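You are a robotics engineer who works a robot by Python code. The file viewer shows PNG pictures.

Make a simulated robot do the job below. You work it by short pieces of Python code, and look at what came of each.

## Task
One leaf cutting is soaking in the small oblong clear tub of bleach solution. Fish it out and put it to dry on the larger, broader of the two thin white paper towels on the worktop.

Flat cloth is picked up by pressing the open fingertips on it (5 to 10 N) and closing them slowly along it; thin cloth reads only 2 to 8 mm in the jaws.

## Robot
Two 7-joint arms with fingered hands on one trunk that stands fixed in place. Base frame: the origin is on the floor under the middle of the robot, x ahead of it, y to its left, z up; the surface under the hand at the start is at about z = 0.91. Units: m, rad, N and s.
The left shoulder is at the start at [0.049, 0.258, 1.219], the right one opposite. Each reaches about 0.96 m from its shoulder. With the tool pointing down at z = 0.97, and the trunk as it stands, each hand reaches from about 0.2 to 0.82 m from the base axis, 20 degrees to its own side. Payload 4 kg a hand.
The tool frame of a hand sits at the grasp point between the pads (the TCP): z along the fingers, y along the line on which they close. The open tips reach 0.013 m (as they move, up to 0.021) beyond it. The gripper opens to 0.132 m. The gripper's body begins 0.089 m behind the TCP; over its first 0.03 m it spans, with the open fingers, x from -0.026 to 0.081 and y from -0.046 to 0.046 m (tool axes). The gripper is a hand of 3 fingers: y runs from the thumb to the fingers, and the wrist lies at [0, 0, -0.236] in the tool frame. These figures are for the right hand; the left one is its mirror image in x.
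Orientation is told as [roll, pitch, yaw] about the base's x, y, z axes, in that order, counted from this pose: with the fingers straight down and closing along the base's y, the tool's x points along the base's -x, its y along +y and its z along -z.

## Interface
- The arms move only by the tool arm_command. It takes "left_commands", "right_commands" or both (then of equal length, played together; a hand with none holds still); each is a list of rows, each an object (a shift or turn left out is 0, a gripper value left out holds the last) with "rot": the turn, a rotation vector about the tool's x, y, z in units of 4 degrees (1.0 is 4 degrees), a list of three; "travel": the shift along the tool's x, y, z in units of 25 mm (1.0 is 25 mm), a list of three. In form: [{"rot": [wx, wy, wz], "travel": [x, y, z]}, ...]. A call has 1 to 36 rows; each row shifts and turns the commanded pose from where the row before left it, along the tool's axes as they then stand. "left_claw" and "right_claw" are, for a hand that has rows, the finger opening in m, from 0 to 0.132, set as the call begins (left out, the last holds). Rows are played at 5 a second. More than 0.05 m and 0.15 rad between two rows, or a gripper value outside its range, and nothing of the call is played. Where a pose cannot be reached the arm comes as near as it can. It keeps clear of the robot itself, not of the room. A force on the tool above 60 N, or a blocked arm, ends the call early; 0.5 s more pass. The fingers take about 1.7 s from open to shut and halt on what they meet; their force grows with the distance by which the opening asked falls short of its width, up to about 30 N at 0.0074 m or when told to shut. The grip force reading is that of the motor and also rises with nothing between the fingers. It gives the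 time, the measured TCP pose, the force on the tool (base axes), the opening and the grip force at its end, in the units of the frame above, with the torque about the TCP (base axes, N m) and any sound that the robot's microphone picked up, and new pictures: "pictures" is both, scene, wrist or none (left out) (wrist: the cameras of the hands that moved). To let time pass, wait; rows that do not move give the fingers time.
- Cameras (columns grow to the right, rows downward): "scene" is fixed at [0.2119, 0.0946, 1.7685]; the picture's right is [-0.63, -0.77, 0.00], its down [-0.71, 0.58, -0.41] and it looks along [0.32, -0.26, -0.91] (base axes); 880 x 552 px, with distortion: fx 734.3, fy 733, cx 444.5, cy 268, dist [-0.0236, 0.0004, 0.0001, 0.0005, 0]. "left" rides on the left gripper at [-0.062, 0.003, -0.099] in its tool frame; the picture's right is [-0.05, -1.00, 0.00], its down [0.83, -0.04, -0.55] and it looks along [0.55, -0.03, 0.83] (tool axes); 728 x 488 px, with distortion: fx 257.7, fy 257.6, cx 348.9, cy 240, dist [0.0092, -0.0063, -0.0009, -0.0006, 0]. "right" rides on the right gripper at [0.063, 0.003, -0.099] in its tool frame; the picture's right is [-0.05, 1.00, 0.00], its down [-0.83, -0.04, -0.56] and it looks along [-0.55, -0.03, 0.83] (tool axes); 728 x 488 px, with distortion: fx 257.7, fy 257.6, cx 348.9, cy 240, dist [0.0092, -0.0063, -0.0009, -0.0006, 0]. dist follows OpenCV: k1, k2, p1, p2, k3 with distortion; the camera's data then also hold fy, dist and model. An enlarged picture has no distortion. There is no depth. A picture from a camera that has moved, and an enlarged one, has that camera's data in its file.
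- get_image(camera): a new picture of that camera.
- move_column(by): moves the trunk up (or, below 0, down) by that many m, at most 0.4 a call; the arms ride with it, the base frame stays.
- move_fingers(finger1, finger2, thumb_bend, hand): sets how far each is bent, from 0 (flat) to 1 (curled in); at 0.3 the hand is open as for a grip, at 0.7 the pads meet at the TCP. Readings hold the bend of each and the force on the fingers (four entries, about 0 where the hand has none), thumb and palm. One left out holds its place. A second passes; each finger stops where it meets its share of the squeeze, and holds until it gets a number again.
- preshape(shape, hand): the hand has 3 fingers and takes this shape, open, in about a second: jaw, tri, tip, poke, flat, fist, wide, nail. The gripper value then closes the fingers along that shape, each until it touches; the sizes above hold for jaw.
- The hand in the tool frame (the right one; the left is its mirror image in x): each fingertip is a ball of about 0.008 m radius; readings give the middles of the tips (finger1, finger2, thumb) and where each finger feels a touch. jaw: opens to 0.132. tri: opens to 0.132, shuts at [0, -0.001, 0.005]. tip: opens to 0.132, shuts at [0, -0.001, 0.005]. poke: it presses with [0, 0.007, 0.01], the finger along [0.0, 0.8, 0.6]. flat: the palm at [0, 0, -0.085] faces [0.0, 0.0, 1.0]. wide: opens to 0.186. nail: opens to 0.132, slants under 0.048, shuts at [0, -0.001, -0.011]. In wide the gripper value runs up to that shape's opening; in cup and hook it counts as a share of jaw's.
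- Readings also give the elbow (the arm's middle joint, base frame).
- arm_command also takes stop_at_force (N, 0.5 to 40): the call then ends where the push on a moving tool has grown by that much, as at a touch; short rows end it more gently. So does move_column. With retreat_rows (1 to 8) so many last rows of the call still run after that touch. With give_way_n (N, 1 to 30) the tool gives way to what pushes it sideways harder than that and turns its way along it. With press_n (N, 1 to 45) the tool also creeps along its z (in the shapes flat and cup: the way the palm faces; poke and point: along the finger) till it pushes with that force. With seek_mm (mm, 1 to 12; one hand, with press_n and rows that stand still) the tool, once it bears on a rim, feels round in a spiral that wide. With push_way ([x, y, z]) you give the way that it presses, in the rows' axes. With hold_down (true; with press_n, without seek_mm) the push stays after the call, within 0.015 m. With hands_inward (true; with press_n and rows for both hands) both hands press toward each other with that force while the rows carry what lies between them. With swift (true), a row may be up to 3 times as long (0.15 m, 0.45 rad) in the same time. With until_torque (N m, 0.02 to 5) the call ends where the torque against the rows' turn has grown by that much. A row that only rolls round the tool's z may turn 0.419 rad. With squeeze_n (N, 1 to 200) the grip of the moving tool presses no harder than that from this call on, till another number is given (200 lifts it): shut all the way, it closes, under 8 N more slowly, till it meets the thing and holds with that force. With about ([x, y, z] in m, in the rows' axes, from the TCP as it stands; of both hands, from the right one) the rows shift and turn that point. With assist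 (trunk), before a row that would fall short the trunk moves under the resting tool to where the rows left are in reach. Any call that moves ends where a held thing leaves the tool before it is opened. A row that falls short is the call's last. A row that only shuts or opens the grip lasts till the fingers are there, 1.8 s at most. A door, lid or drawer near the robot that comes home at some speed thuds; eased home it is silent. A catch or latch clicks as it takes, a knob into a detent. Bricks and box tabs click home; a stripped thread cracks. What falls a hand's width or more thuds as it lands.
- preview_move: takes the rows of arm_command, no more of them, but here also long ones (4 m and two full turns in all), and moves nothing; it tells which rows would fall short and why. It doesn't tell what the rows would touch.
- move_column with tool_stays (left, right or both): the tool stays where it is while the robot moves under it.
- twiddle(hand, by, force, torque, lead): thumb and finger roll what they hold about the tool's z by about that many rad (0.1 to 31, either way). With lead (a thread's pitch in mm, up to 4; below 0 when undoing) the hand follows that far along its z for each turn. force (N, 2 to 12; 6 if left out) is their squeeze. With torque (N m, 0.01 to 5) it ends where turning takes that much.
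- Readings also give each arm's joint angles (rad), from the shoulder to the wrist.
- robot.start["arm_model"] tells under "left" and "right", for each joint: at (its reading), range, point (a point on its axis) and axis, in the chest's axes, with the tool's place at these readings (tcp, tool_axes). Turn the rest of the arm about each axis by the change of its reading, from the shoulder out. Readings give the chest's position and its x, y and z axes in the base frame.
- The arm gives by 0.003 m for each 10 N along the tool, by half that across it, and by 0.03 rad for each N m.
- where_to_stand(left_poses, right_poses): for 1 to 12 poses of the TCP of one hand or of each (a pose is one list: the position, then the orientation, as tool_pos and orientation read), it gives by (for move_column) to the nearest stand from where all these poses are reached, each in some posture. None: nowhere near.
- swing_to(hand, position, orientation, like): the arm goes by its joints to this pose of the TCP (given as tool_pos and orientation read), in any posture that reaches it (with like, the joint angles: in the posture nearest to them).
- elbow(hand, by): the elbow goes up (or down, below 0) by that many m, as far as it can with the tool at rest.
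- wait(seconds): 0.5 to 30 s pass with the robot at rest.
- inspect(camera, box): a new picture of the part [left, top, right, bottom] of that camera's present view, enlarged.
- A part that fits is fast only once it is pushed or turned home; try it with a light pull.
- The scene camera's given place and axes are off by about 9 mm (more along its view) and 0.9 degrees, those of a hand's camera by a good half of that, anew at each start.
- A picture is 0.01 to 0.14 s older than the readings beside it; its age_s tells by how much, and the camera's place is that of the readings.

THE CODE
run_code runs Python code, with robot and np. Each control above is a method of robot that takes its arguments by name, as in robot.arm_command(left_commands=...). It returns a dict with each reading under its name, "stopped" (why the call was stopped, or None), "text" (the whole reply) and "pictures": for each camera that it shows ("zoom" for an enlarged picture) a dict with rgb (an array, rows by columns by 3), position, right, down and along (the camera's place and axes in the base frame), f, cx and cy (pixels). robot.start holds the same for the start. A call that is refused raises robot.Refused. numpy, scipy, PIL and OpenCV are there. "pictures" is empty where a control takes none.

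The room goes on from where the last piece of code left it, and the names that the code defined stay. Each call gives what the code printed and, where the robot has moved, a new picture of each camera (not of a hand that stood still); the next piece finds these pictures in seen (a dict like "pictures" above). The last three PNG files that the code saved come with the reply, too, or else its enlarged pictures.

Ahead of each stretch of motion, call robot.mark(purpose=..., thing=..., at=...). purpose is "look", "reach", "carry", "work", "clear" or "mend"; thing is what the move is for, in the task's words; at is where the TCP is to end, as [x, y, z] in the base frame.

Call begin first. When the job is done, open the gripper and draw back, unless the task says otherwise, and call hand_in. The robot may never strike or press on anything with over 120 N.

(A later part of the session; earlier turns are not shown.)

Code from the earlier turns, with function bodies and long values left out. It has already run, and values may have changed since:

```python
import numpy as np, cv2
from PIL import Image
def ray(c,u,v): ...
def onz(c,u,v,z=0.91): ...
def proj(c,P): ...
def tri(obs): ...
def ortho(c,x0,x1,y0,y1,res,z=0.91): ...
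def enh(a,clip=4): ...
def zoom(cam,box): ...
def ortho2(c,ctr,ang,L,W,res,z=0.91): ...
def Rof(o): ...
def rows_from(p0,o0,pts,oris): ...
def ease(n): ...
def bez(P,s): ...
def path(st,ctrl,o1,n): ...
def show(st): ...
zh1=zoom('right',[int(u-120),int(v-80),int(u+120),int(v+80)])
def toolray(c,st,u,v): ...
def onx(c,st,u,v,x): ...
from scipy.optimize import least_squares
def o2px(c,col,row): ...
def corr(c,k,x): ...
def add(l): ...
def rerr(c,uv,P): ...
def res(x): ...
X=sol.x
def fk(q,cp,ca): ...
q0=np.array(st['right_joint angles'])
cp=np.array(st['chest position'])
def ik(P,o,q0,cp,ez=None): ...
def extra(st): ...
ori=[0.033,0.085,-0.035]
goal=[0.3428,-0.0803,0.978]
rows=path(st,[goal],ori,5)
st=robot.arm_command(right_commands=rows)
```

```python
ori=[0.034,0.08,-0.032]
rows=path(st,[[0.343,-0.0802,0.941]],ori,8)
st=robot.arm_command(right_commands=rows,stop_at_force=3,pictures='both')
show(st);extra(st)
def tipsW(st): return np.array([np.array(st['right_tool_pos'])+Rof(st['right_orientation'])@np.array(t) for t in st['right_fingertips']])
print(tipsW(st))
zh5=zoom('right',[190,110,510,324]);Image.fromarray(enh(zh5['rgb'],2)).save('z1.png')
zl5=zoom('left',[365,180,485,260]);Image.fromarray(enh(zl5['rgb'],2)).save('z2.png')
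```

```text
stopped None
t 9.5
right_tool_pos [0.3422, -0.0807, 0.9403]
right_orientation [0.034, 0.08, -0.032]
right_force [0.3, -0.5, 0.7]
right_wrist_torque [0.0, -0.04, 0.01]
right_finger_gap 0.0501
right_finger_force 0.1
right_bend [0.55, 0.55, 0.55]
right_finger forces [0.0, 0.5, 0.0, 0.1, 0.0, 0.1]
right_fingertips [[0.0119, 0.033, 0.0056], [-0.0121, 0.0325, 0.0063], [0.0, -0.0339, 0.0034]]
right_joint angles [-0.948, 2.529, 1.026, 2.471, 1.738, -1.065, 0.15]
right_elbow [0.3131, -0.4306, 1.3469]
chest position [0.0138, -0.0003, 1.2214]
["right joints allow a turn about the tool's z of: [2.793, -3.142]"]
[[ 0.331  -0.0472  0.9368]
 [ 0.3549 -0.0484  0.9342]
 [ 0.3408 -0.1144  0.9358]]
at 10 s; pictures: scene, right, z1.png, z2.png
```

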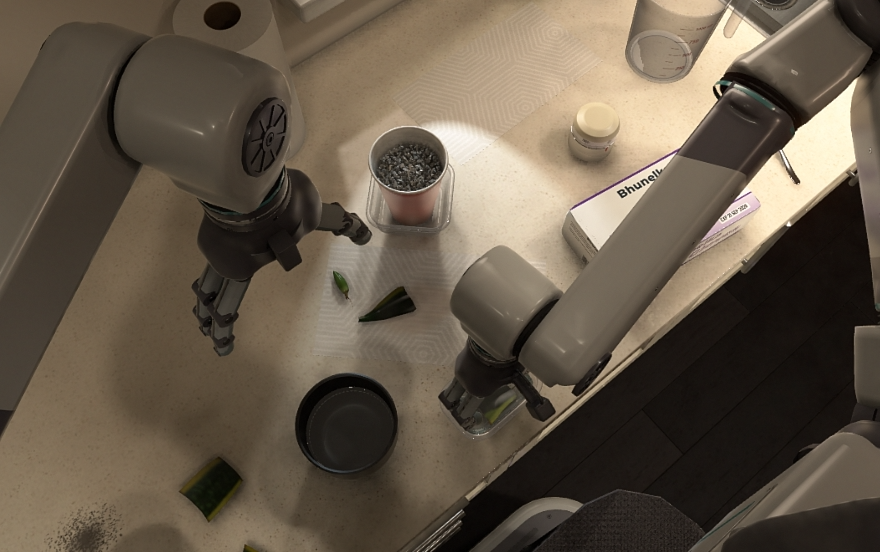

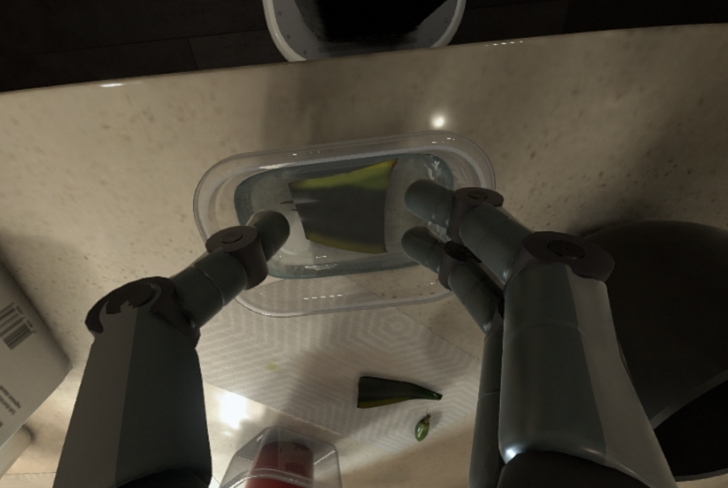

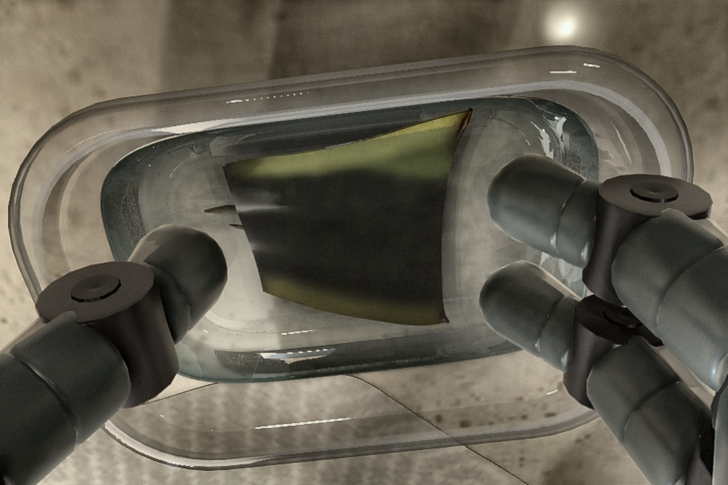

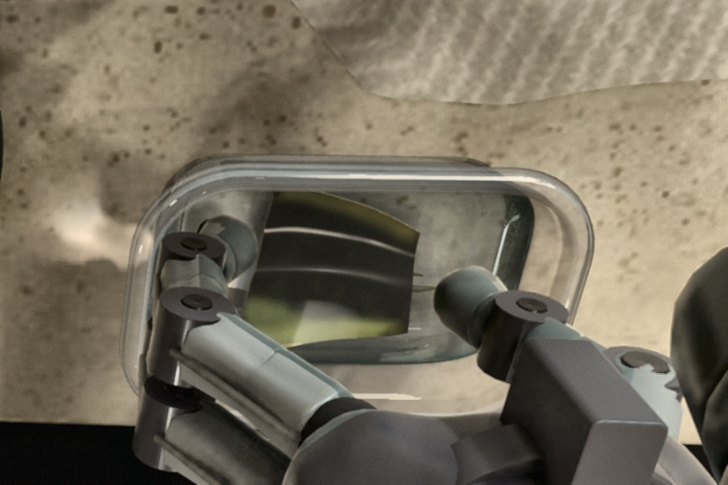

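```python
c=corr(zh5,'r',X)
for p in [(470,109),(455,150),(446,190),(442,240),(441,280),(446,322),(223,165),(236,205),(250,250),(263,291),(205,210)]:
    print(p,onz(c,*p,0.919))
for a,b in [((441,311),(446,322)),((274,274),(263,291)),((246,151),(223,165)),((463,108),(470,109)),((223,195),(205,210))]:
    print(tri([(corr(zh1,'r',X),*a),(c,*b)]))
print(onz(c,693,170,0.9475),onz(c,9,225,0.9475))
```

```text
(470, 109) [ 0.319  -0.0512  0.919 ]
(455, 150) [ 0.3272 -0.0543  0.919 ]
(446, 190) [ 0.3358 -0.0564  0.919 ]
(442, 240) [ 0.3477 -0.0574  0.919 ]
(441, 280) [ 0.358  -0.0579  0.919 ]
(446, 322) [ 0.3698 -0.0568  0.919 ]
(223, 165) [ 0.3259 -0.1036  0.919 ]
(236, 205) [ 0.335  -0.1025  0.919 ]
(250, 250) [ 0.3459 -0.1013  0.919 ]
(263, 291) [ 0.3568 -0.1002  0.919 ]
(205, 210) [ 0.3355 -0.1095  0.919 ]
(array([ 0.3613, -0.0593,  0.9327]), [0.0006, 0.0006])
(array([ 0.3542, -0.1   ,  0.9231]), [0.0008, 0.0008])
(array([ 0.3264, -0.1048,  0.915 ]), [0.0006, 0.0006])
(array([ 0.3117, -0.0575,  0.952 ]), [0.0001, 0.0001])
(array([ 0.3385, -0.113 ,  0.9083]), [0.0008, 0.0008])
[ 0.3261 -0.0193  0.9475] [ 0.325  -0.1348  0.9475]
at 10 s; pictures: none, as the robot has not moved
```

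```python
T=tipsW(st)
print({k:zh5[k] for k in ('position','right','down','along','f','cx','cy','age_s')})
print({k:st['pictures']['right'][k] for k in ('position','right','down','along')})
print(Rof(st['right_orientation']))
im=enh(zh5['rgb'],2).copy()
for t in T:
    for dz,col in ((0,(255,0,0)),):
        uv=proj(c,t-[0,0,dz]);d=(t-[0,0,dz]-c['position'])@c['along'];print(uv,d)
        cv2.circle(im,tuple(int(round(a)) for a in uv),int(0.008*c['f']/d),col,1)
    P=t-[0,0,0.015];uv=proj(c,P);d=(P-c['position'])@c['along']
    cv2.circle(im,tuple(int(round(a)) for a in uv),int(0.008*c['f']/d),(0,255,255),1)
Image.fromarray(im).save('z1.png')
```

```text
{'position': array([ 0.2872, -0.0771,  1.0441]), 'right': array([0.086 , 0.9959, 0.029 ]), 'down': array([ 0.871 , -0.0893,  0.483 ]), 'along': array([ 0.4835, -0.0163, -0.8751]), 'f': 585.2, 'cx': 361.0, 'cy': 294.3, 'age_s': 0.028}
{'position': array([ 0.2872, -0.0771,  1.0441]), 'right': array([0.086 , 0.9959, 0.029 ]), 'down': array([ 0.871 , -0.0893,  0.483 ]), 'along': array([ 0.4835, -0.0163, -0.8751])}
[[-0.9963  0.0347 -0.0787]
 [ 0.0319  0.9988  0.0365]
 [ 0.0799  0.0339 -0.9962]]
[509.1616 192.0816] 0.10997874314093262
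[495.9062 296.2392] 0.12380524299618192
[168.5312 267.0711] 0.11672332892668698
at 10 s; pictures: z1.png
```

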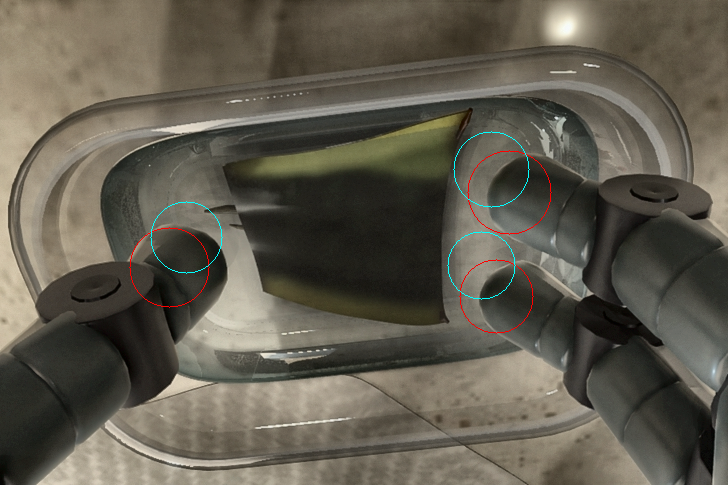

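```python
def rel(st,steps,ori=None):
    Rm=Rof(ori if ori is not None else st['right_orientation'])
    return [{'travel':(Rm.T@np.array(s)/0.025).tolist()} for s in steps]
steps=[[0,-0.0009,-0.002],[0,-0.0009,-0.003],[0,0,-0.003],[0,0,-0.002],[0,0,-0.0015]]+[[0,0,-0.0008]]*8
st=robot.arm_command(right_commands=rel(st,steps),stop_at_force=2,pictures='both')
show(st);extra(st);print(tipsW(st))
zh6=zoom('right',[190,110,510,324]);Image.fromarray(enh(zh6['rgb'],2)).save('z1.png')
zl6=zoom('left',[365,180,485,260]);Image.fromarray(enh(zl6['rgb'],2)).save('z2.png')
```

```text
stopped stopped in row 3 (right hand): the force on the tool changed by as much as was asked; the commanded pose now lies on the row's line, as far along as the tool got
t 10.7
right_tool_pos [0.3428, -0.0827, 0.9376]
right_orientation [0.034, 0.08, -0.032]
right_force [0.3, 0.1, 0.6]
right_wrist_torque [-0.03, 0.02, 0.0]
right_finger_gap 0.0499
right_finger_force 0.1
right_bend [0.55, 0.55, 0.55]
right_finger forces [0.4, 0.5, 0.0, 0.0, 1.4, 0.0]
right_fingertips [[0.0119, 0.033, 0.0056], [-0.0121, 0.0325, 0.0063], [0.0, -0.0339, 0.0034]]
right_joint angles [-0.949, 2.527, 1.014, 2.473, 1.726, -1.059, 0.15]
right_elbow [0.3144, -0.4296, 1.3465]
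chest position [0.0138, -0.0002, 1.2214]
["right joints allow a turn about the tool's z of: [2.793, -3.142]", "stopped in row 3 (right hand): the force on the tool changed by as much as was asked; the commanded pose now lies on the row's line, as far along as the tool got"]
[[ 0.3316 -0.0492  0.9341]
 [ 0.3555 -0.0504  0.9315]
 [ 0.3414 -0.1164  0.9331]]
at 11 s; pictures: scene, right, z1.png, z2.png
```

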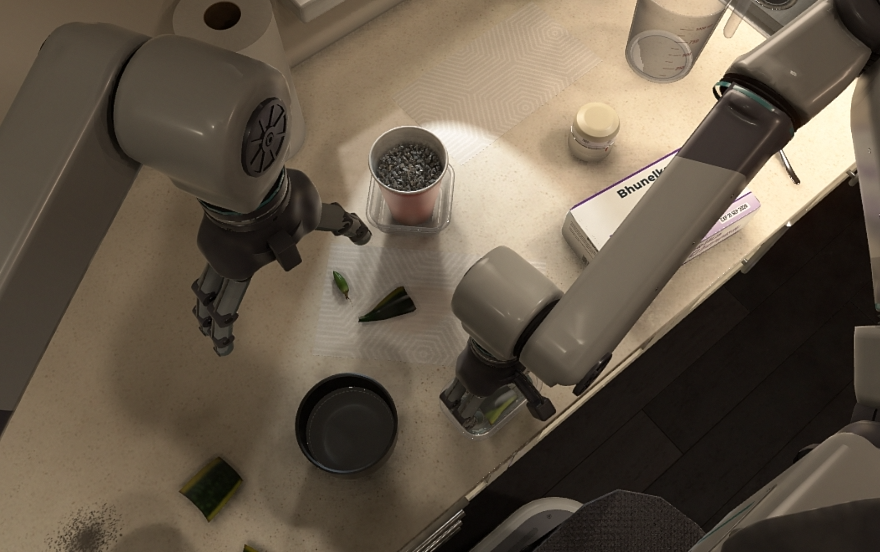

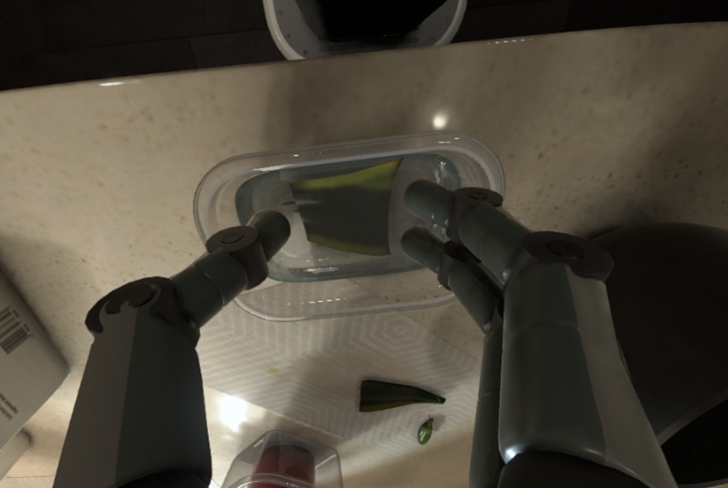

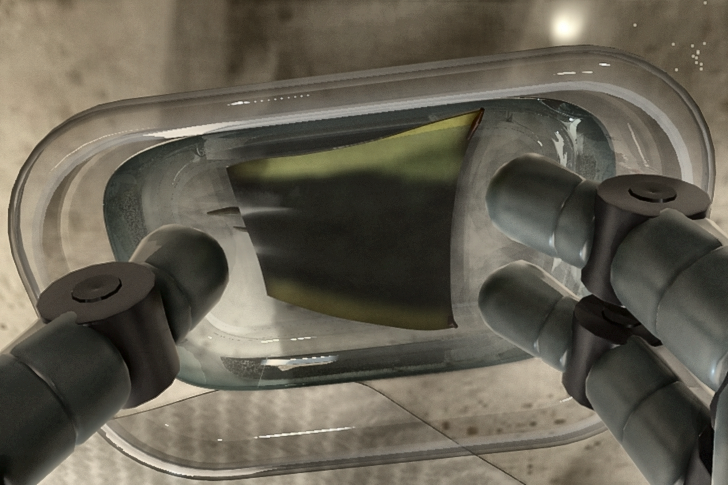

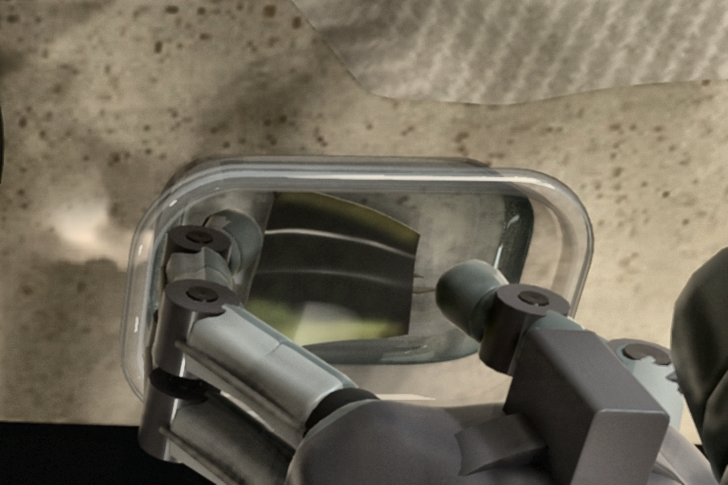

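```python
print('\n'.join(l for l in st['text'].split('\n') if not l.startswith('left')))
print([k for k in st.keys()])
za=zoom('right',[390,150,510,270]);zb2=zoom('right',[190,170,330,290]);zs3=zoom('scene',[425,340,555,450])
Image.fromarray(enh(za['rgb'],2)).save('z1.png');Image.fromarray(enh(zb2['rgb'],2)).save('z2.png');Image.fromarray(enh(zs3['rgb'],2)).save('z3.png')
```

```text
t: 10.7
right_tool_pos: [0.3428, -0.0827, 0.9376]
right_orientation: [0.034, 0.08, -0.032]
right_force: [0.3, 0.1, 0.6]
right_wrist_torque: [-0.03, 0.02, 0.0]
right_finger_gap: 0.0499
right_finger_force: 0.1
right_shape: jaw
right_bend: [0.55, 0.55, 0.55]
right_finger forces: [0.4, 0.5, 0.0, 0.0, 1.4, 0.0]
right_fingertips: [[0.0119, 0.033, 0.0056], [-0.0121, 0.0325, 0.0063], [0.0, -0.0339, 0.0034]]
right_touch: [[0.0117, 0.0549, -0.0065], [-0.0135, 0.0554, -0.0088], [-0.0014, -0.0494, -0.0117]]
right_joint angles: [-0.949, 2.527, 1.014, 2.473, 1.726, -1.059, 0.15]
right_elbow: [0.3144, -0.4296, 1.3465]
right joints allow a turn about the tool's z of: [2.793, -3.142]
trunk travel left (down, up): [-0.249, 0.212]
chest position: [0.0138, -0.0002, 1.2214]
chest axes: [[0.9927, 0.0, -0.1206], [0.0, 1.0, 0.0001], [0.1206, -0.0001, 0.9927]]
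stopped in row 3 (right hand): the force on the tool changed by as much as was asked; the commanded pose now lies on the row's line, as far along as the tool got
['stopped', 'text', 't', 'left_tool_pos', 'left_orientation', 'left_force', 'left_wrist_torque', 'left_finger_gap', 'left_finger_force', 'left_shape', 'left_bend', 'left_finger forces', 'left_fingertips', 'left_joint angles', 'left_elbow', 'right_tool_pos', 'right_orientation', 'right_force', 'right_wrist_torque', 'right_finger_gap', 'right_finger_force', 'right_shape', 'right_bend', 'right_finger forces', 'right_fingertips', 'right_touch', 'right_joint angles', 'right_elbow', "right joints allow a turn about the tool's z of", 'trunk travel left (down, up)', 'chest position', 'chest axes', 'stopped in row 3 (right hand)', 'pictures']
at 11 s; pictures: z1.png, z2.png, z3.png
```

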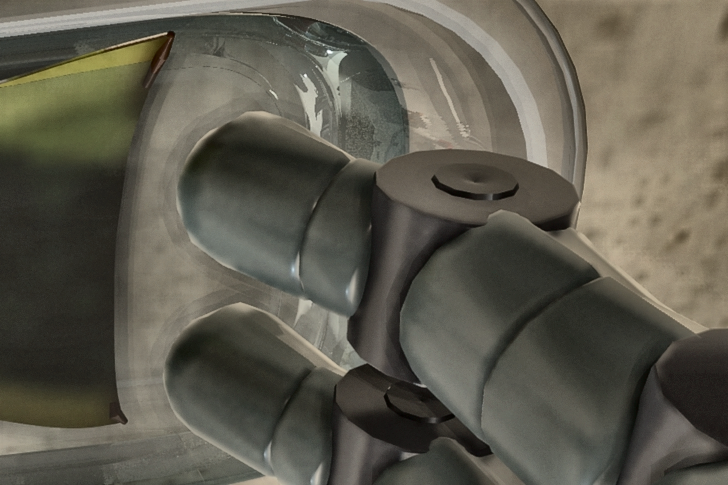

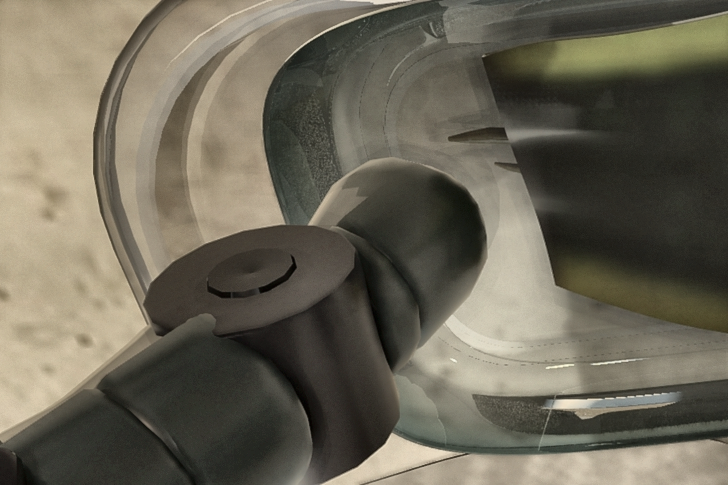

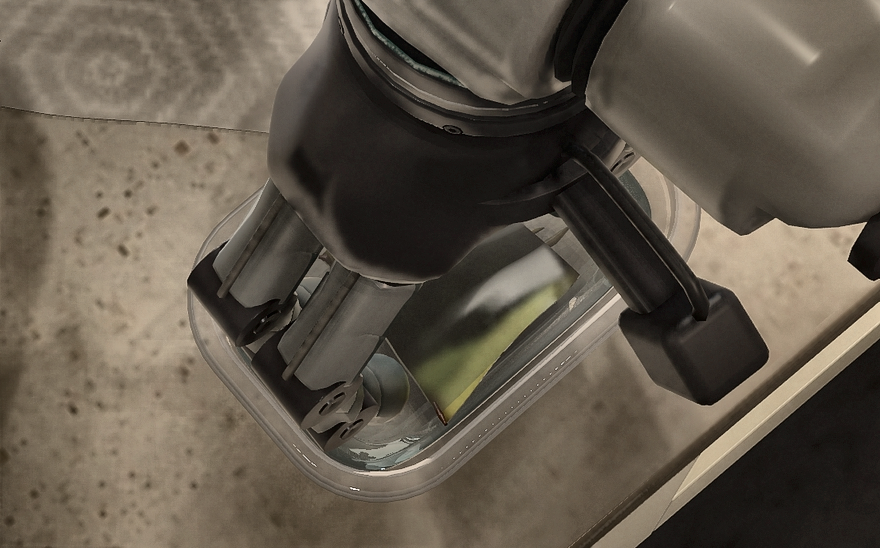

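```python
robot.mark(purpose='mend',thing='leaf cutting in the tub of bleach solution',at=[0.343,-0.081,0.977])
steps=[[0,0,0.002],[0,0.0003,0.006],[0,0.0005,0.011],[0,0.0005,0.012],[0,0,0.008]]
st=robot.arm_command(right_commands=rel(st,steps),right_claw=0.046)
show(st);extra(st)
st=robot.preshape(shape='flat',hand='right')
print('\n'.join(l for l in st['text'].split('\n') if not l.startswith('left')))
zl7=zoom('left',[350,180,510,300]);Image.fromarray(enh(zl7['rgb'],2)).save('z2.png')
```

```text
stopped stopped in row 3 (right hand): the held thing left the tool; the commanded pose is now the measured one
t 11.7
right_tool_pos [0.3421, -0.0814, 0.94]
right_orientation [0.034, 0.08, -0.032]
right_force [0.1, 0.4, -0.4]
right_wrist_torque [0.0, -0.02, 0.01]
right_finger_gap 0.0442
right_finger_force 0.1
right_bend [0.56, 0.56, 0.57]
right_finger forces [0.0, 0.0, 0.0, 0.1, 0.0, 0.0]
right_fingertips [[0.0123, 0.0309, 0.0062], [-0.0118, 0.0305, 0.0051], [-0.0003, -0.0318, 0.0035]]
right_joint angles [-0.944, 2.525, 1.018, 2.475, 1.735, -1.061, 0.148]
right_elbow [0.3119, -0.4351, 1.3472]
chest position [0.014, -0.0002, 1.2214]
["right joints allow a turn about the tool's z of: [2.793, -3.142]", 'stopped in row 3 (right hand): the held thing left the tool; the commanded pose is now the measured one']
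t: 12.6
right_tool_pos: [0.3431, -0.0822, 0.9408]
right_orientation: [0.033, 0.079, -0.032]
right_force: [0.1, 0.2, 2.9]
right_wrist_torque: [0.06, 0.03, 0.0]
right_finger_gap: 0.0
right_finger_force: 0.2
right_shape: flat
right_bend: [0.57, 0.56, 0.2]
right_finger forces: [0.0, 0.0, 0.0, 0.0, 0.0, 0.1]
right_fingertips: [[0.0125, 0.0232, 0.0159], [-0.0129, 0.0229, 0.0164], [-0.0006, 0.0205, 0.0024]]
right_joint angles: [-0.942, 2.524, 1.019, 2.477, 1.737, -1.061, 0.147]
right_elbow: [0.3136, -0.4331, 1.3441]
trunk travel left (down, up): [-0.249, 0.212]
chest position: [0.0136, -0.0003, 1.2214]
chest axes: [[0.9927, 0.0, -0.1203], [0.0, 1.0, 0.0002], [0.1203, -0.0002, 0.9927]]
at 13 s; pictures: scene, right, z2.png
```

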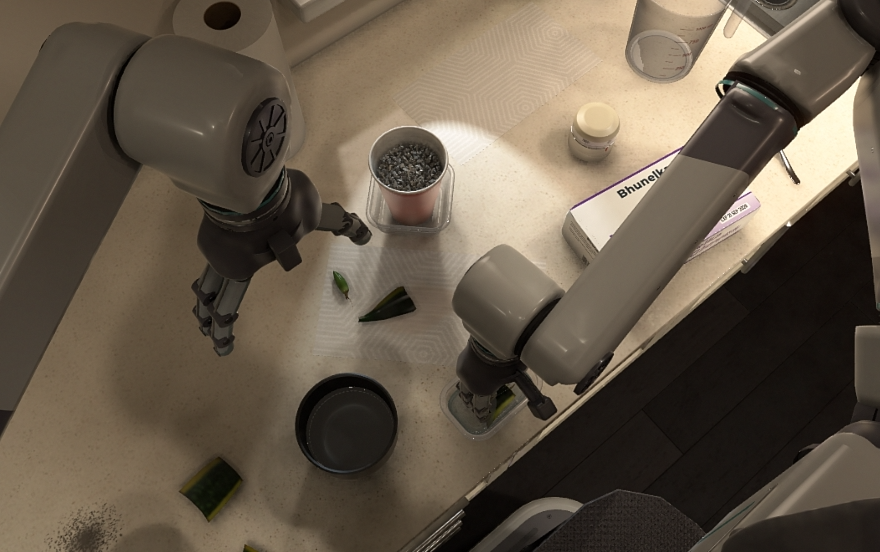

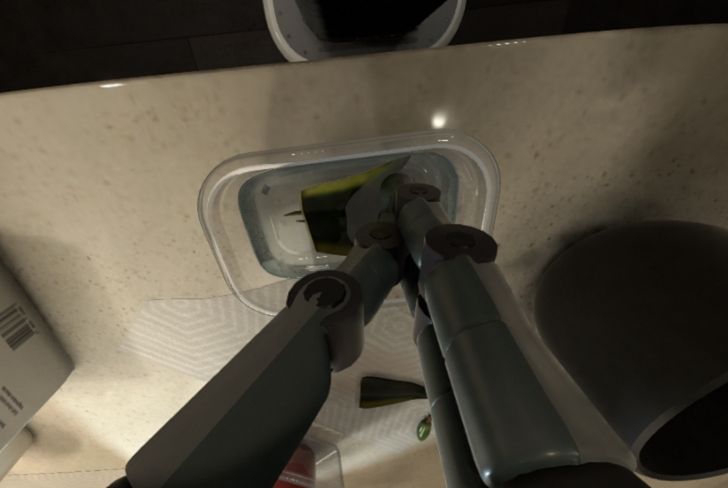

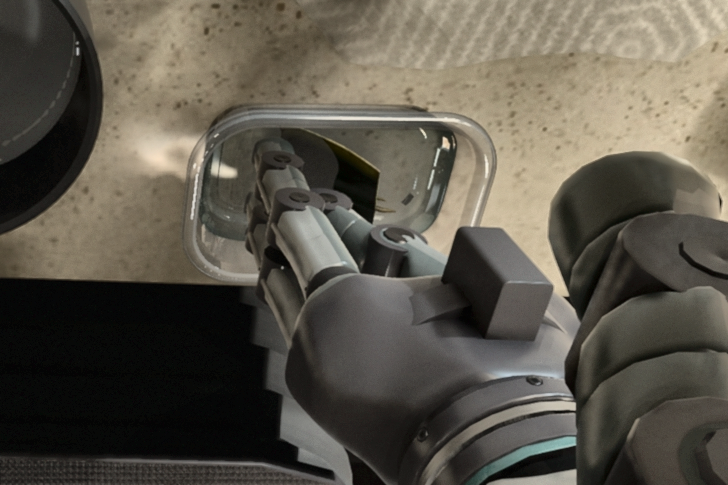

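```python
print(tipsW(st))
zh8=zoom('right',[190,110,510,324]);Image.fromarray(enh(zh8['rgb'],2)).save('z1.png')
zl8=zoom('left',[375,190,475,260]);Image.fromarray(enh(zl8['rgb'],2)).save('z2.png')
zs8=zoom('scene',[430,335,556,445]);Image.fromarray(enh(zs8['rgb'],2)).save('z3.png')
```

```text
[[ 0.3302 -0.0581  0.9267]
 [ 0.3555 -0.0592  0.9242]
 [ 0.3442 -0.0617  0.939 ]]
at 13 s; pictures: z1.png, z2.png, z3.png
```

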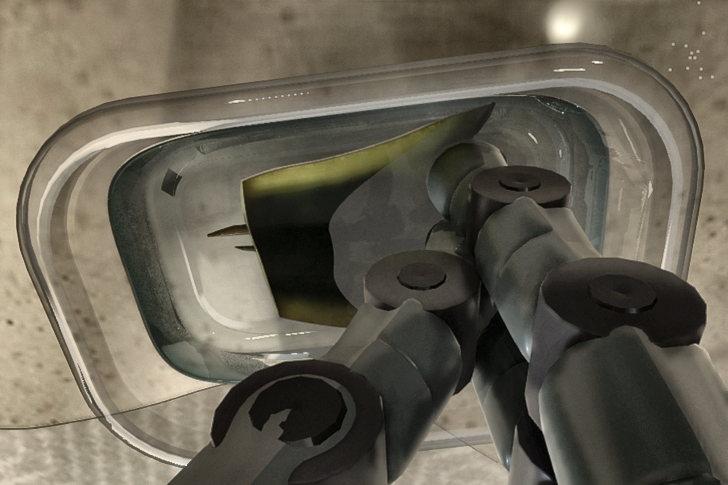

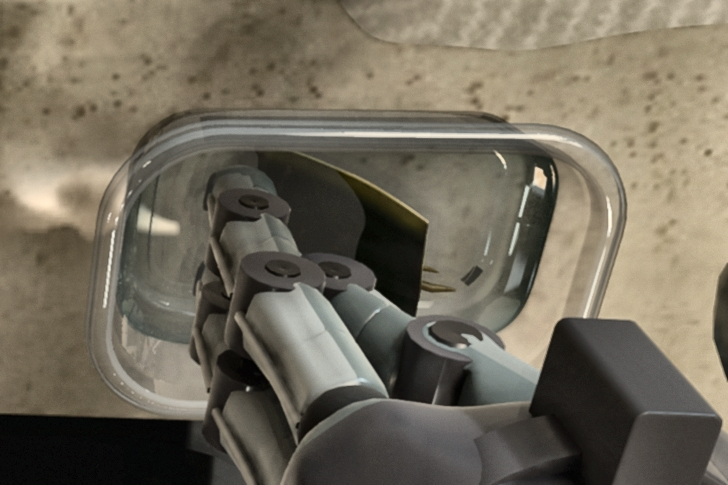

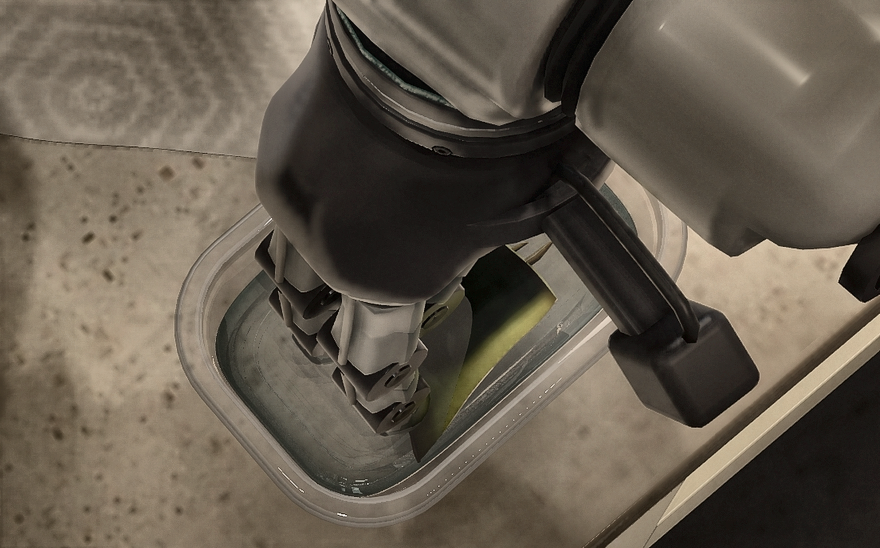

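```python
st=robot.wait(seconds=0.5)
print('\n'.join(l for l in st['text'].split('\n') if not l.startswith('left')))
cr=corr(zh8,'r',X);cl=corr(zl8,'l',X);csn=corr(zs8,'s',X)
print('far narrow',tri([(cr,280,318),(cl,430,218)]))
print('root',tri([(cr,207,235),(cl,457,290)]))
print('near narrow',tri([(cr,241,180),(csn,555,296)]))
print('near wide',tri([(cr,495,102),(csn,420,463)]))
def sym(obs):
    # same y,z on two faces x=xc+-w
    def f(p):
        out=[]
        for c,uv,xc,sg in obs:
            P=np.array(st['right_tool_pos'])+Rof(st['right_orientation'])@np.array([xc+sg*p[2],p[0],p[1]])
            out+=list(rerr(c,np.array(uv,float),P))
        return np.array(out)*1000
    s=least_squares(f,[0.03,-0.02,0.01]);return s.x,s.fun.round(1)
print('f j3',sym([(cr,(520,181),0.012,1),(cl,(254,202),-0.012,-1)]))
print('f j2',sym([(cr,(623,292),0.012,1),(cl,(282,267),-0.012,-1)]))
print('t j3',sym([(cr,(422,275),0,1),(cl,(335,270),0,-1)]))
print('t j2',sym([(cr,(298,408),0,1),(cl,(455,333),0,-1)]))
st_keep=st
st={'right_tool_pos':[0.3428,-0.0827,0.9376],'right_orientation':[0.034,0.08,-0.032]}
c6=corr(zh6,'r',X);l6=corr(zl6,'l',X)
print('jaw50 f j3',sym([(c6,(652,191),0.012,1),(l6,(197,236),-0.012,-1)]))
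print('jaw50 f j2',sym([(c6,((566-190)*2.275,(248-110)*2.275),0.012,1),(l6,(200,293),-0.012,-1)]))
print('jaw50 t j3',sym([(c6,(96,286),0,1),(l6,(533,297),0,-1)]))
print('jaw50 t j2',sym([(c6,((131-190)*2.275,(298-110)*2.275),0,1),(l6,(645,354),0,-1)]))
st=st_keep
```

```text
t: 13.8
right_tool_pos: [0.343, -0.0821, 0.9405]
right_orientation: [0.034, 0.082, -0.032]
right_force: [-0.4, 0.1, 2.3]
right_mean force: [0.46, -0.46, 2.23]
right_wrist_torque: [0.0, 0.0, -0.01]
right_finger_gap: 0.0
right_finger_force: 0.1
right_shape: flat
right_bend: [0.54, 0.55, 0.16]
right_finger forces: [0.0, 0.0, 0.0, 0.0, 0.0, 0.1]
right_fingertips: [[0.0119, 0.0249, 0.017], [-0.0117, 0.0245, 0.0158], [0.0001, 0.0214, 0.0006]]
right_joint angles: [-0.942, 2.524, 1.019, 2.477, 1.737, -1.061, 0.147]
right_elbow: [0.3119, -0.4348, 1.347]
trunk travel left (down, up): [-0.249, 0.212]
chest position: [0.0137, -0.0002, 1.2214]
chest axes: [[0.9927, 0.0, -0.1205], [0.0, 1.0, 0.0002], [0.1205, -0.0002, 0.9927]]
far narrow (array([ 0.3564, -0.0977,  0.9345]), [0.0003, 0.0003])
root (array([ 0.3367, -0.1092,  0.9333]), [0.0004, 0.0004])
near narrow (array([ 0.3231, -0.0982,  0.9434]), [0.0006, 0.0006])
near wide (array([ 0.3166, -0.0516,  0.9266]), [0.0012, 0.0012])
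f j3 (array([ 0.0294, -0.0049,  0.0071]), array([-0.1, -0.8, -0.1,  0.9]))
f j2 (array([ 0.0328, -0.0408,  0.0089]), array([ 0.1, -0.9,  0.1,  0.9]))
t j3 (array([ 0.0125, -0.0177,  0.0097]), array([ 0.2, -0.9,  0.2,  0.9]))
t j2 (array([-0.0032, -0.0487,  0.0122]), array([ 0.7, -0.7,  0.7,  0.7]))
jaw50 f j3 (array([ 0.0492, -0.0114,  0.0085]), array([-0. , -0.5, -0. ,  0.5]))
jaw50 f j2 (array([ 0.0558, -0.0453,  0.0095]), array([ 0.1, -0.5,  0.1,  0.5]))
jaw50 t j3 (array([-0.0319, -0.0267,  0.0164]), array([-0.3,  0. , -0.3, -0. ]))
jaw50 t j2 (array([-0.0517, -0.0475,  0.0124]), array([-0.5, -0.5, -0.6,  0.6]))
at 14 s; pictures: scene
```

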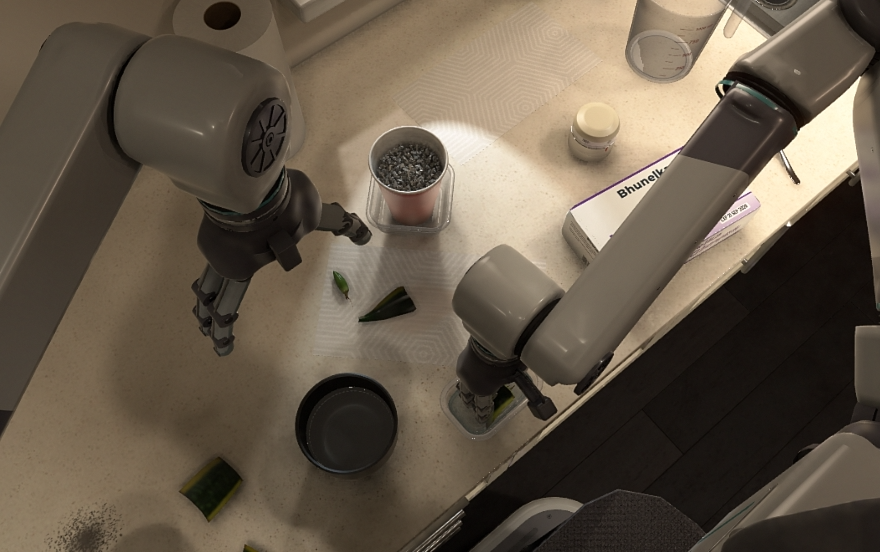

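```python
robot.mark(purpose='mend',thing='leaf cutting in the tub of bleach solution',at=[0.343,-0.081,0.974])
steps=[[0,0,0.002],[0,0,0.004],[0,0.0003,0.007],[0,0.0004,0.009],[0,0.0003,0.008],[0,0,0.004]]
st=robot.arm_command(right_commands=rel(st,steps))
show(st);extra(st)
if st['stopped'] is None and st['right_tool_pos'][2]>0.97:
    st=robot.move_fingers(thumb_bend=0.17,hand='right')
    print('\n'.join(l for l in st['text'].split('\n') if not l.startswith('left')))
zh9=zoom('right',[190,110,510,324]);Image.fromarray(enh(zh9['rgb'],2)).save('z1.png')
zl9=zoom('left',[350,180,530,300]);Image.fromarray(enh(zl9['rgb'],2)).save('z2.png')
```

```text
stopped None
t 15.7
right_tool_pos [0.3432, -0.0813, 0.9736]
right_orientation [0.034, 0.079, -0.031]
right_force [0.2, -0.4, 0.7]
right_wrist_torque [0.02, -0.03, -0.03]
right_finger_gap 0.0
right_finger_force 0.1
right_bend [0.55, 0.55, 0.16]
right_finger forces [0.1, 0.1, 0.0, 0.0, 0.0, 0.1]
right_fingertips [[0.0119, 0.0249, 0.017], [-0.0117, 0.0245, 0.0158], [0.0001, 0.0222, 0.0017]]
right_joint angles [-0.883, 2.501, 1.087, 2.478, 1.852, -1.11, 0.112]
right_elbow [0.2998, -0.4374, 1.3604]
chest position [0.0137, -0.0002, 1.2214]
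["right joints allow a turn about the tool's z of: [2.793, -3.142]"]
t: 17.0
right_tool_pos: [0.343, -0.0814, 0.9731]
right_orientation: [0.034, 0.081, -0.031]
right_force: [0.9, 0.2, -0.5]
right_mean force: [-0.14, -0.35, 0.11]
right_wrist_torque: [0.01, 0.01, 0.02]
right_finger_gap: 0.0453
right_finger_force: 0.0
right_shape: fingers
right_bend: [0.6, 0.61, 0.29]
right_finger forces: [0.1, 0.1, 0.0, 0.0, 0.0, 0.1]
right_fingertips: [[0.0115, 0.0144, 0.0161], [-0.0111, 0.0165, 0.0151], [0.0006, -0.0438, 0.0137]]
right_joint angles: [-0.883, 2.501, 1.086, 2.478, 1.852, -1.11, 0.112]
right_elbow: [0.2983, -0.4371, 1.3591]
trunk travel left (down, up): [-0.249, 0.212]
chest position: [0.0138, -0.0003, 1.2214]
chest axes: [[0.9927, 0.0, -0.1205], [0.0, 1.0, 0.0002], [0.1205, -0.0002, 0.9927]]
at 17 s; pictures: scene, right, z1.png, z2.png
```

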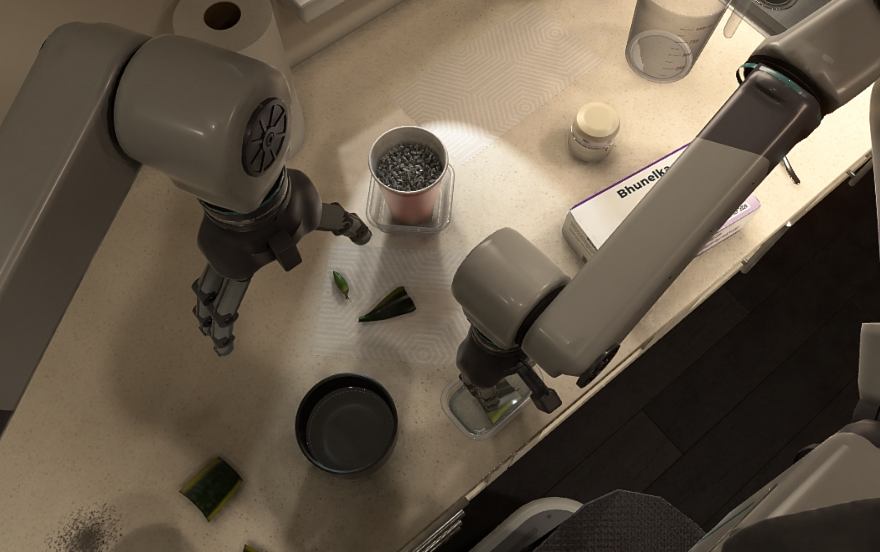

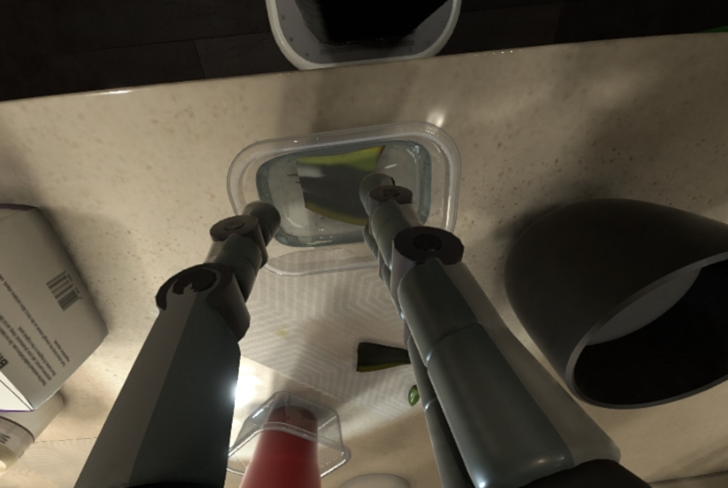

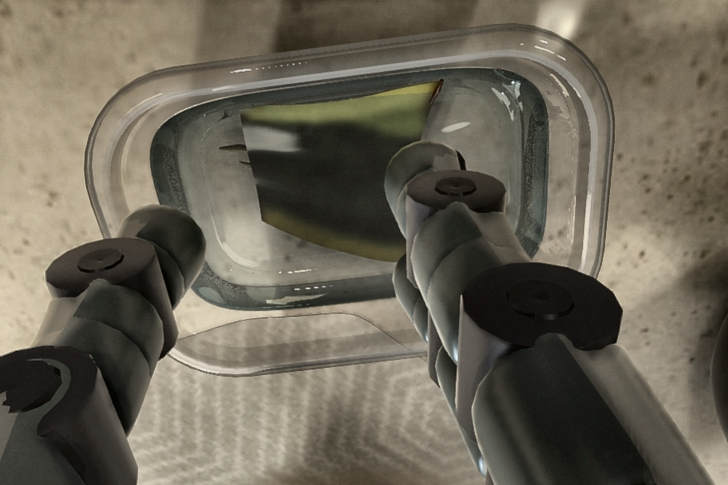

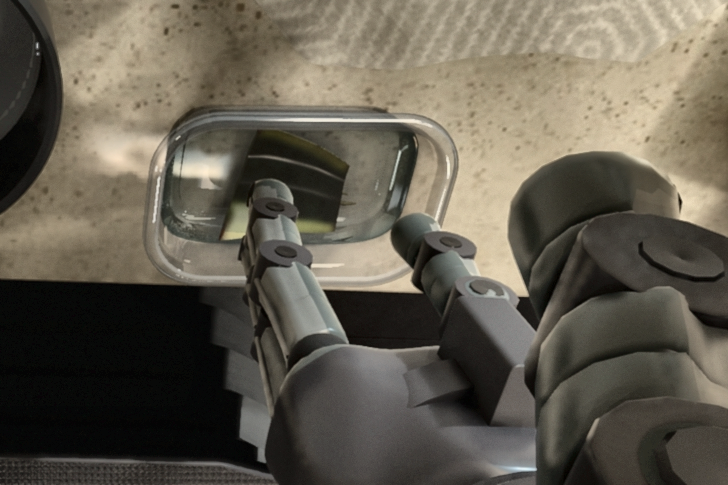

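```python
st=robot.move_fingers(finger1=0.05,finger2=0.05,hand='right')
print('\n'.join(l for l in st['text'].split('\n') if not l.startswith('left')))
print(tipsW(st))
zh10=zoom('right',[210,110,490,297]);Image.fromarray(enh(zh10['rgb'],2)).save('z1.png')
zl10=zoom('left',[375,190,495,270]);Image.fromarray(enh(zl10['rgb'],2)).save('z2.png')
```

```text
t: 18.3
right_tool_pos: [0.343, -0.0814, 0.9731]
right_orientation: [0.034, 0.081, -0.031]
right_force: [0.3, 0.4, -0.2]
right_mean force: [-0.04, -0.22, 0.16]
right_wrist_torque: [0.01, 0.0, -0.01]
right_finger_gap: 0.1211
right_finger_force: 0.0
right_shape: fingers
right_bend: [0.46, 0.34, 0.18]
right_finger forces: [0.0, 0.0, 0.1, 0.0, 0.0, 0.0]
right_fingertips: [[0.0123, 0.0433, 0.0145], [-0.0132, 0.0636, 0.0111], [-0.0001, -0.0909, -0.0035]]
right_joint angles: [-0.883, 2.501, 1.086, 2.478, 1.852, -1.11, 0.112]
right_elbow: [0.2983, -0.4371, 1.3591]
trunk travel left (down, up): [-0.249, 0.212]
chest position: [0.0138, -0.0003, 1.2214]
chest axes: [[0.9927, 0.0, -0.1205], [0.0, 1.0, 0.0002], [0.1205, -0.0002, 0.9927]]
[[ 0.331  -0.0372  0.9611]
 [ 0.3574 -0.0179  0.9631]
 [ 0.3403 -0.1723  0.9735]]
at 18 s; pictures: scene, right, z1.png, z2.png
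```

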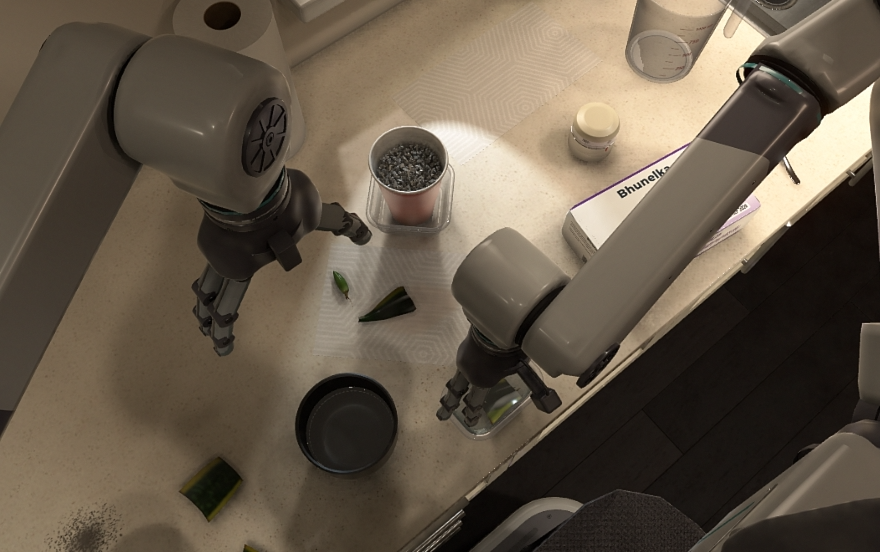

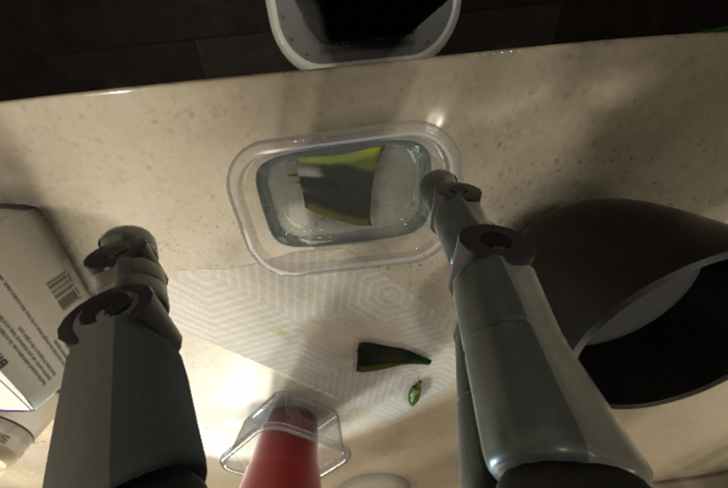

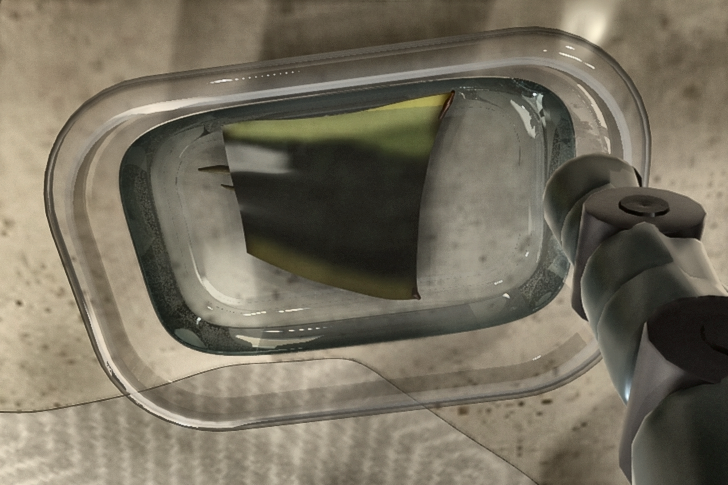

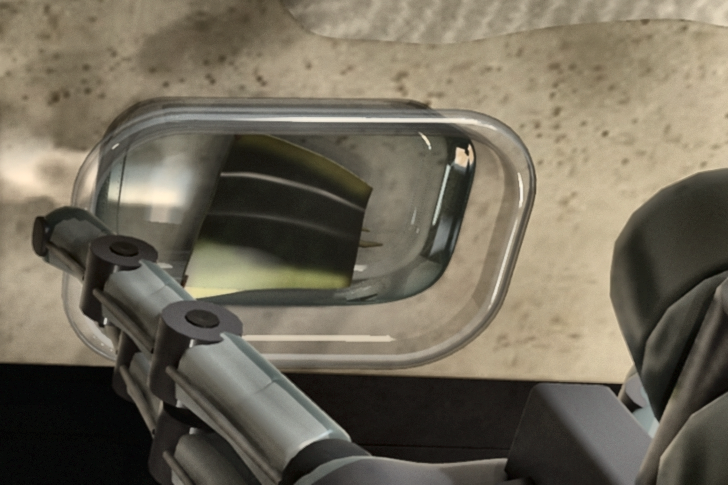

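```python
robot.mark(purpose='mend',thing='leaf cutting in the tub of bleach solution',at=[0.343,-0.081,0.973])
st=robot.preshape(shape='flat',hand='right')
print(st['t'],st['stopped'],st['right_fingertips'],st['right_bend'],st['right_force'])
st=robot.move_fingers(thumb_bend=0.435,hand='right')
print(st['t'],st['stopped'],st['right_fingertips'],st['right_bend'],st['right_force'])
st=robot.wait(seconds=1.0)
print('\n'.join(l for l in st['text'].split('\n') if not l.startswith('left')))
zh11=zoom('right',[130,110,490,350]);Image.fromarray(enh(zh11['rgb'],2)).save('z1.png')
zl11=zoom('left',[350,180,530,300]);Image.fromarray(enh(zl11['rgb'],2)).save('z2.png')
```

```text
19.2 None [[0.0109, 0.018, 0.0155], [-0.0121, 0.016, 0.0155], [-0.0002, 0.0138, 0.0061]] [0.59, 0.59, 0.19] [-0.2, -1.1, 0.0]
20.5 None [[0.0123, 0.0115, 0.0142], [-0.0124, 0.0077, 0.0138], [-0.0008, -0.0217, 0.011]] [0.63, 0.63, 0.71] [0.2, -0.1, 0.5]
t: 21.5
right_tool_pos: [0.343, -0.0814, 0.9731]
right_orientation: [0.034, 0.081, -0.031]
right_force: [0.2, -0.3, -0.4]
right_mean force: [-0.16, -0.05, 0.11]
right_wrist_torque: [0.0, -0.02, -0.02]
right_finger_gap: 0.0471
right_finger_force: 0.1
right_shape: fingers
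right_bend: [0.63, 0.63, 0.43]
right_finger forces: [0.0, 0.0, 0.0, 0.1, 0.0, 0.0]
right_fingertips: [[0.0123, 0.0115, 0.0142], [-0.0124, 0.0077, 0.0138], [0.0003, -0.0498, 0.0026]]
right_joint angles: [-0.883, 2.501, 1.086, 2.478, 1.852, -1.11, 0.112]
right_elbow: [0.2983, -0.4371, 1.3591]
trunk travel left (down, up): [-0.249, 0.212]
chest position: [0.0138, -0.0003, 1.2214]
chest axes: [[0.9927, 0.0, -0.1205], [0.0, 1.0, 0.0002], [0.1205, -0.0002, 0.9927]]
at 21 s; pictures: scene, right, z1.png, z2.png
```

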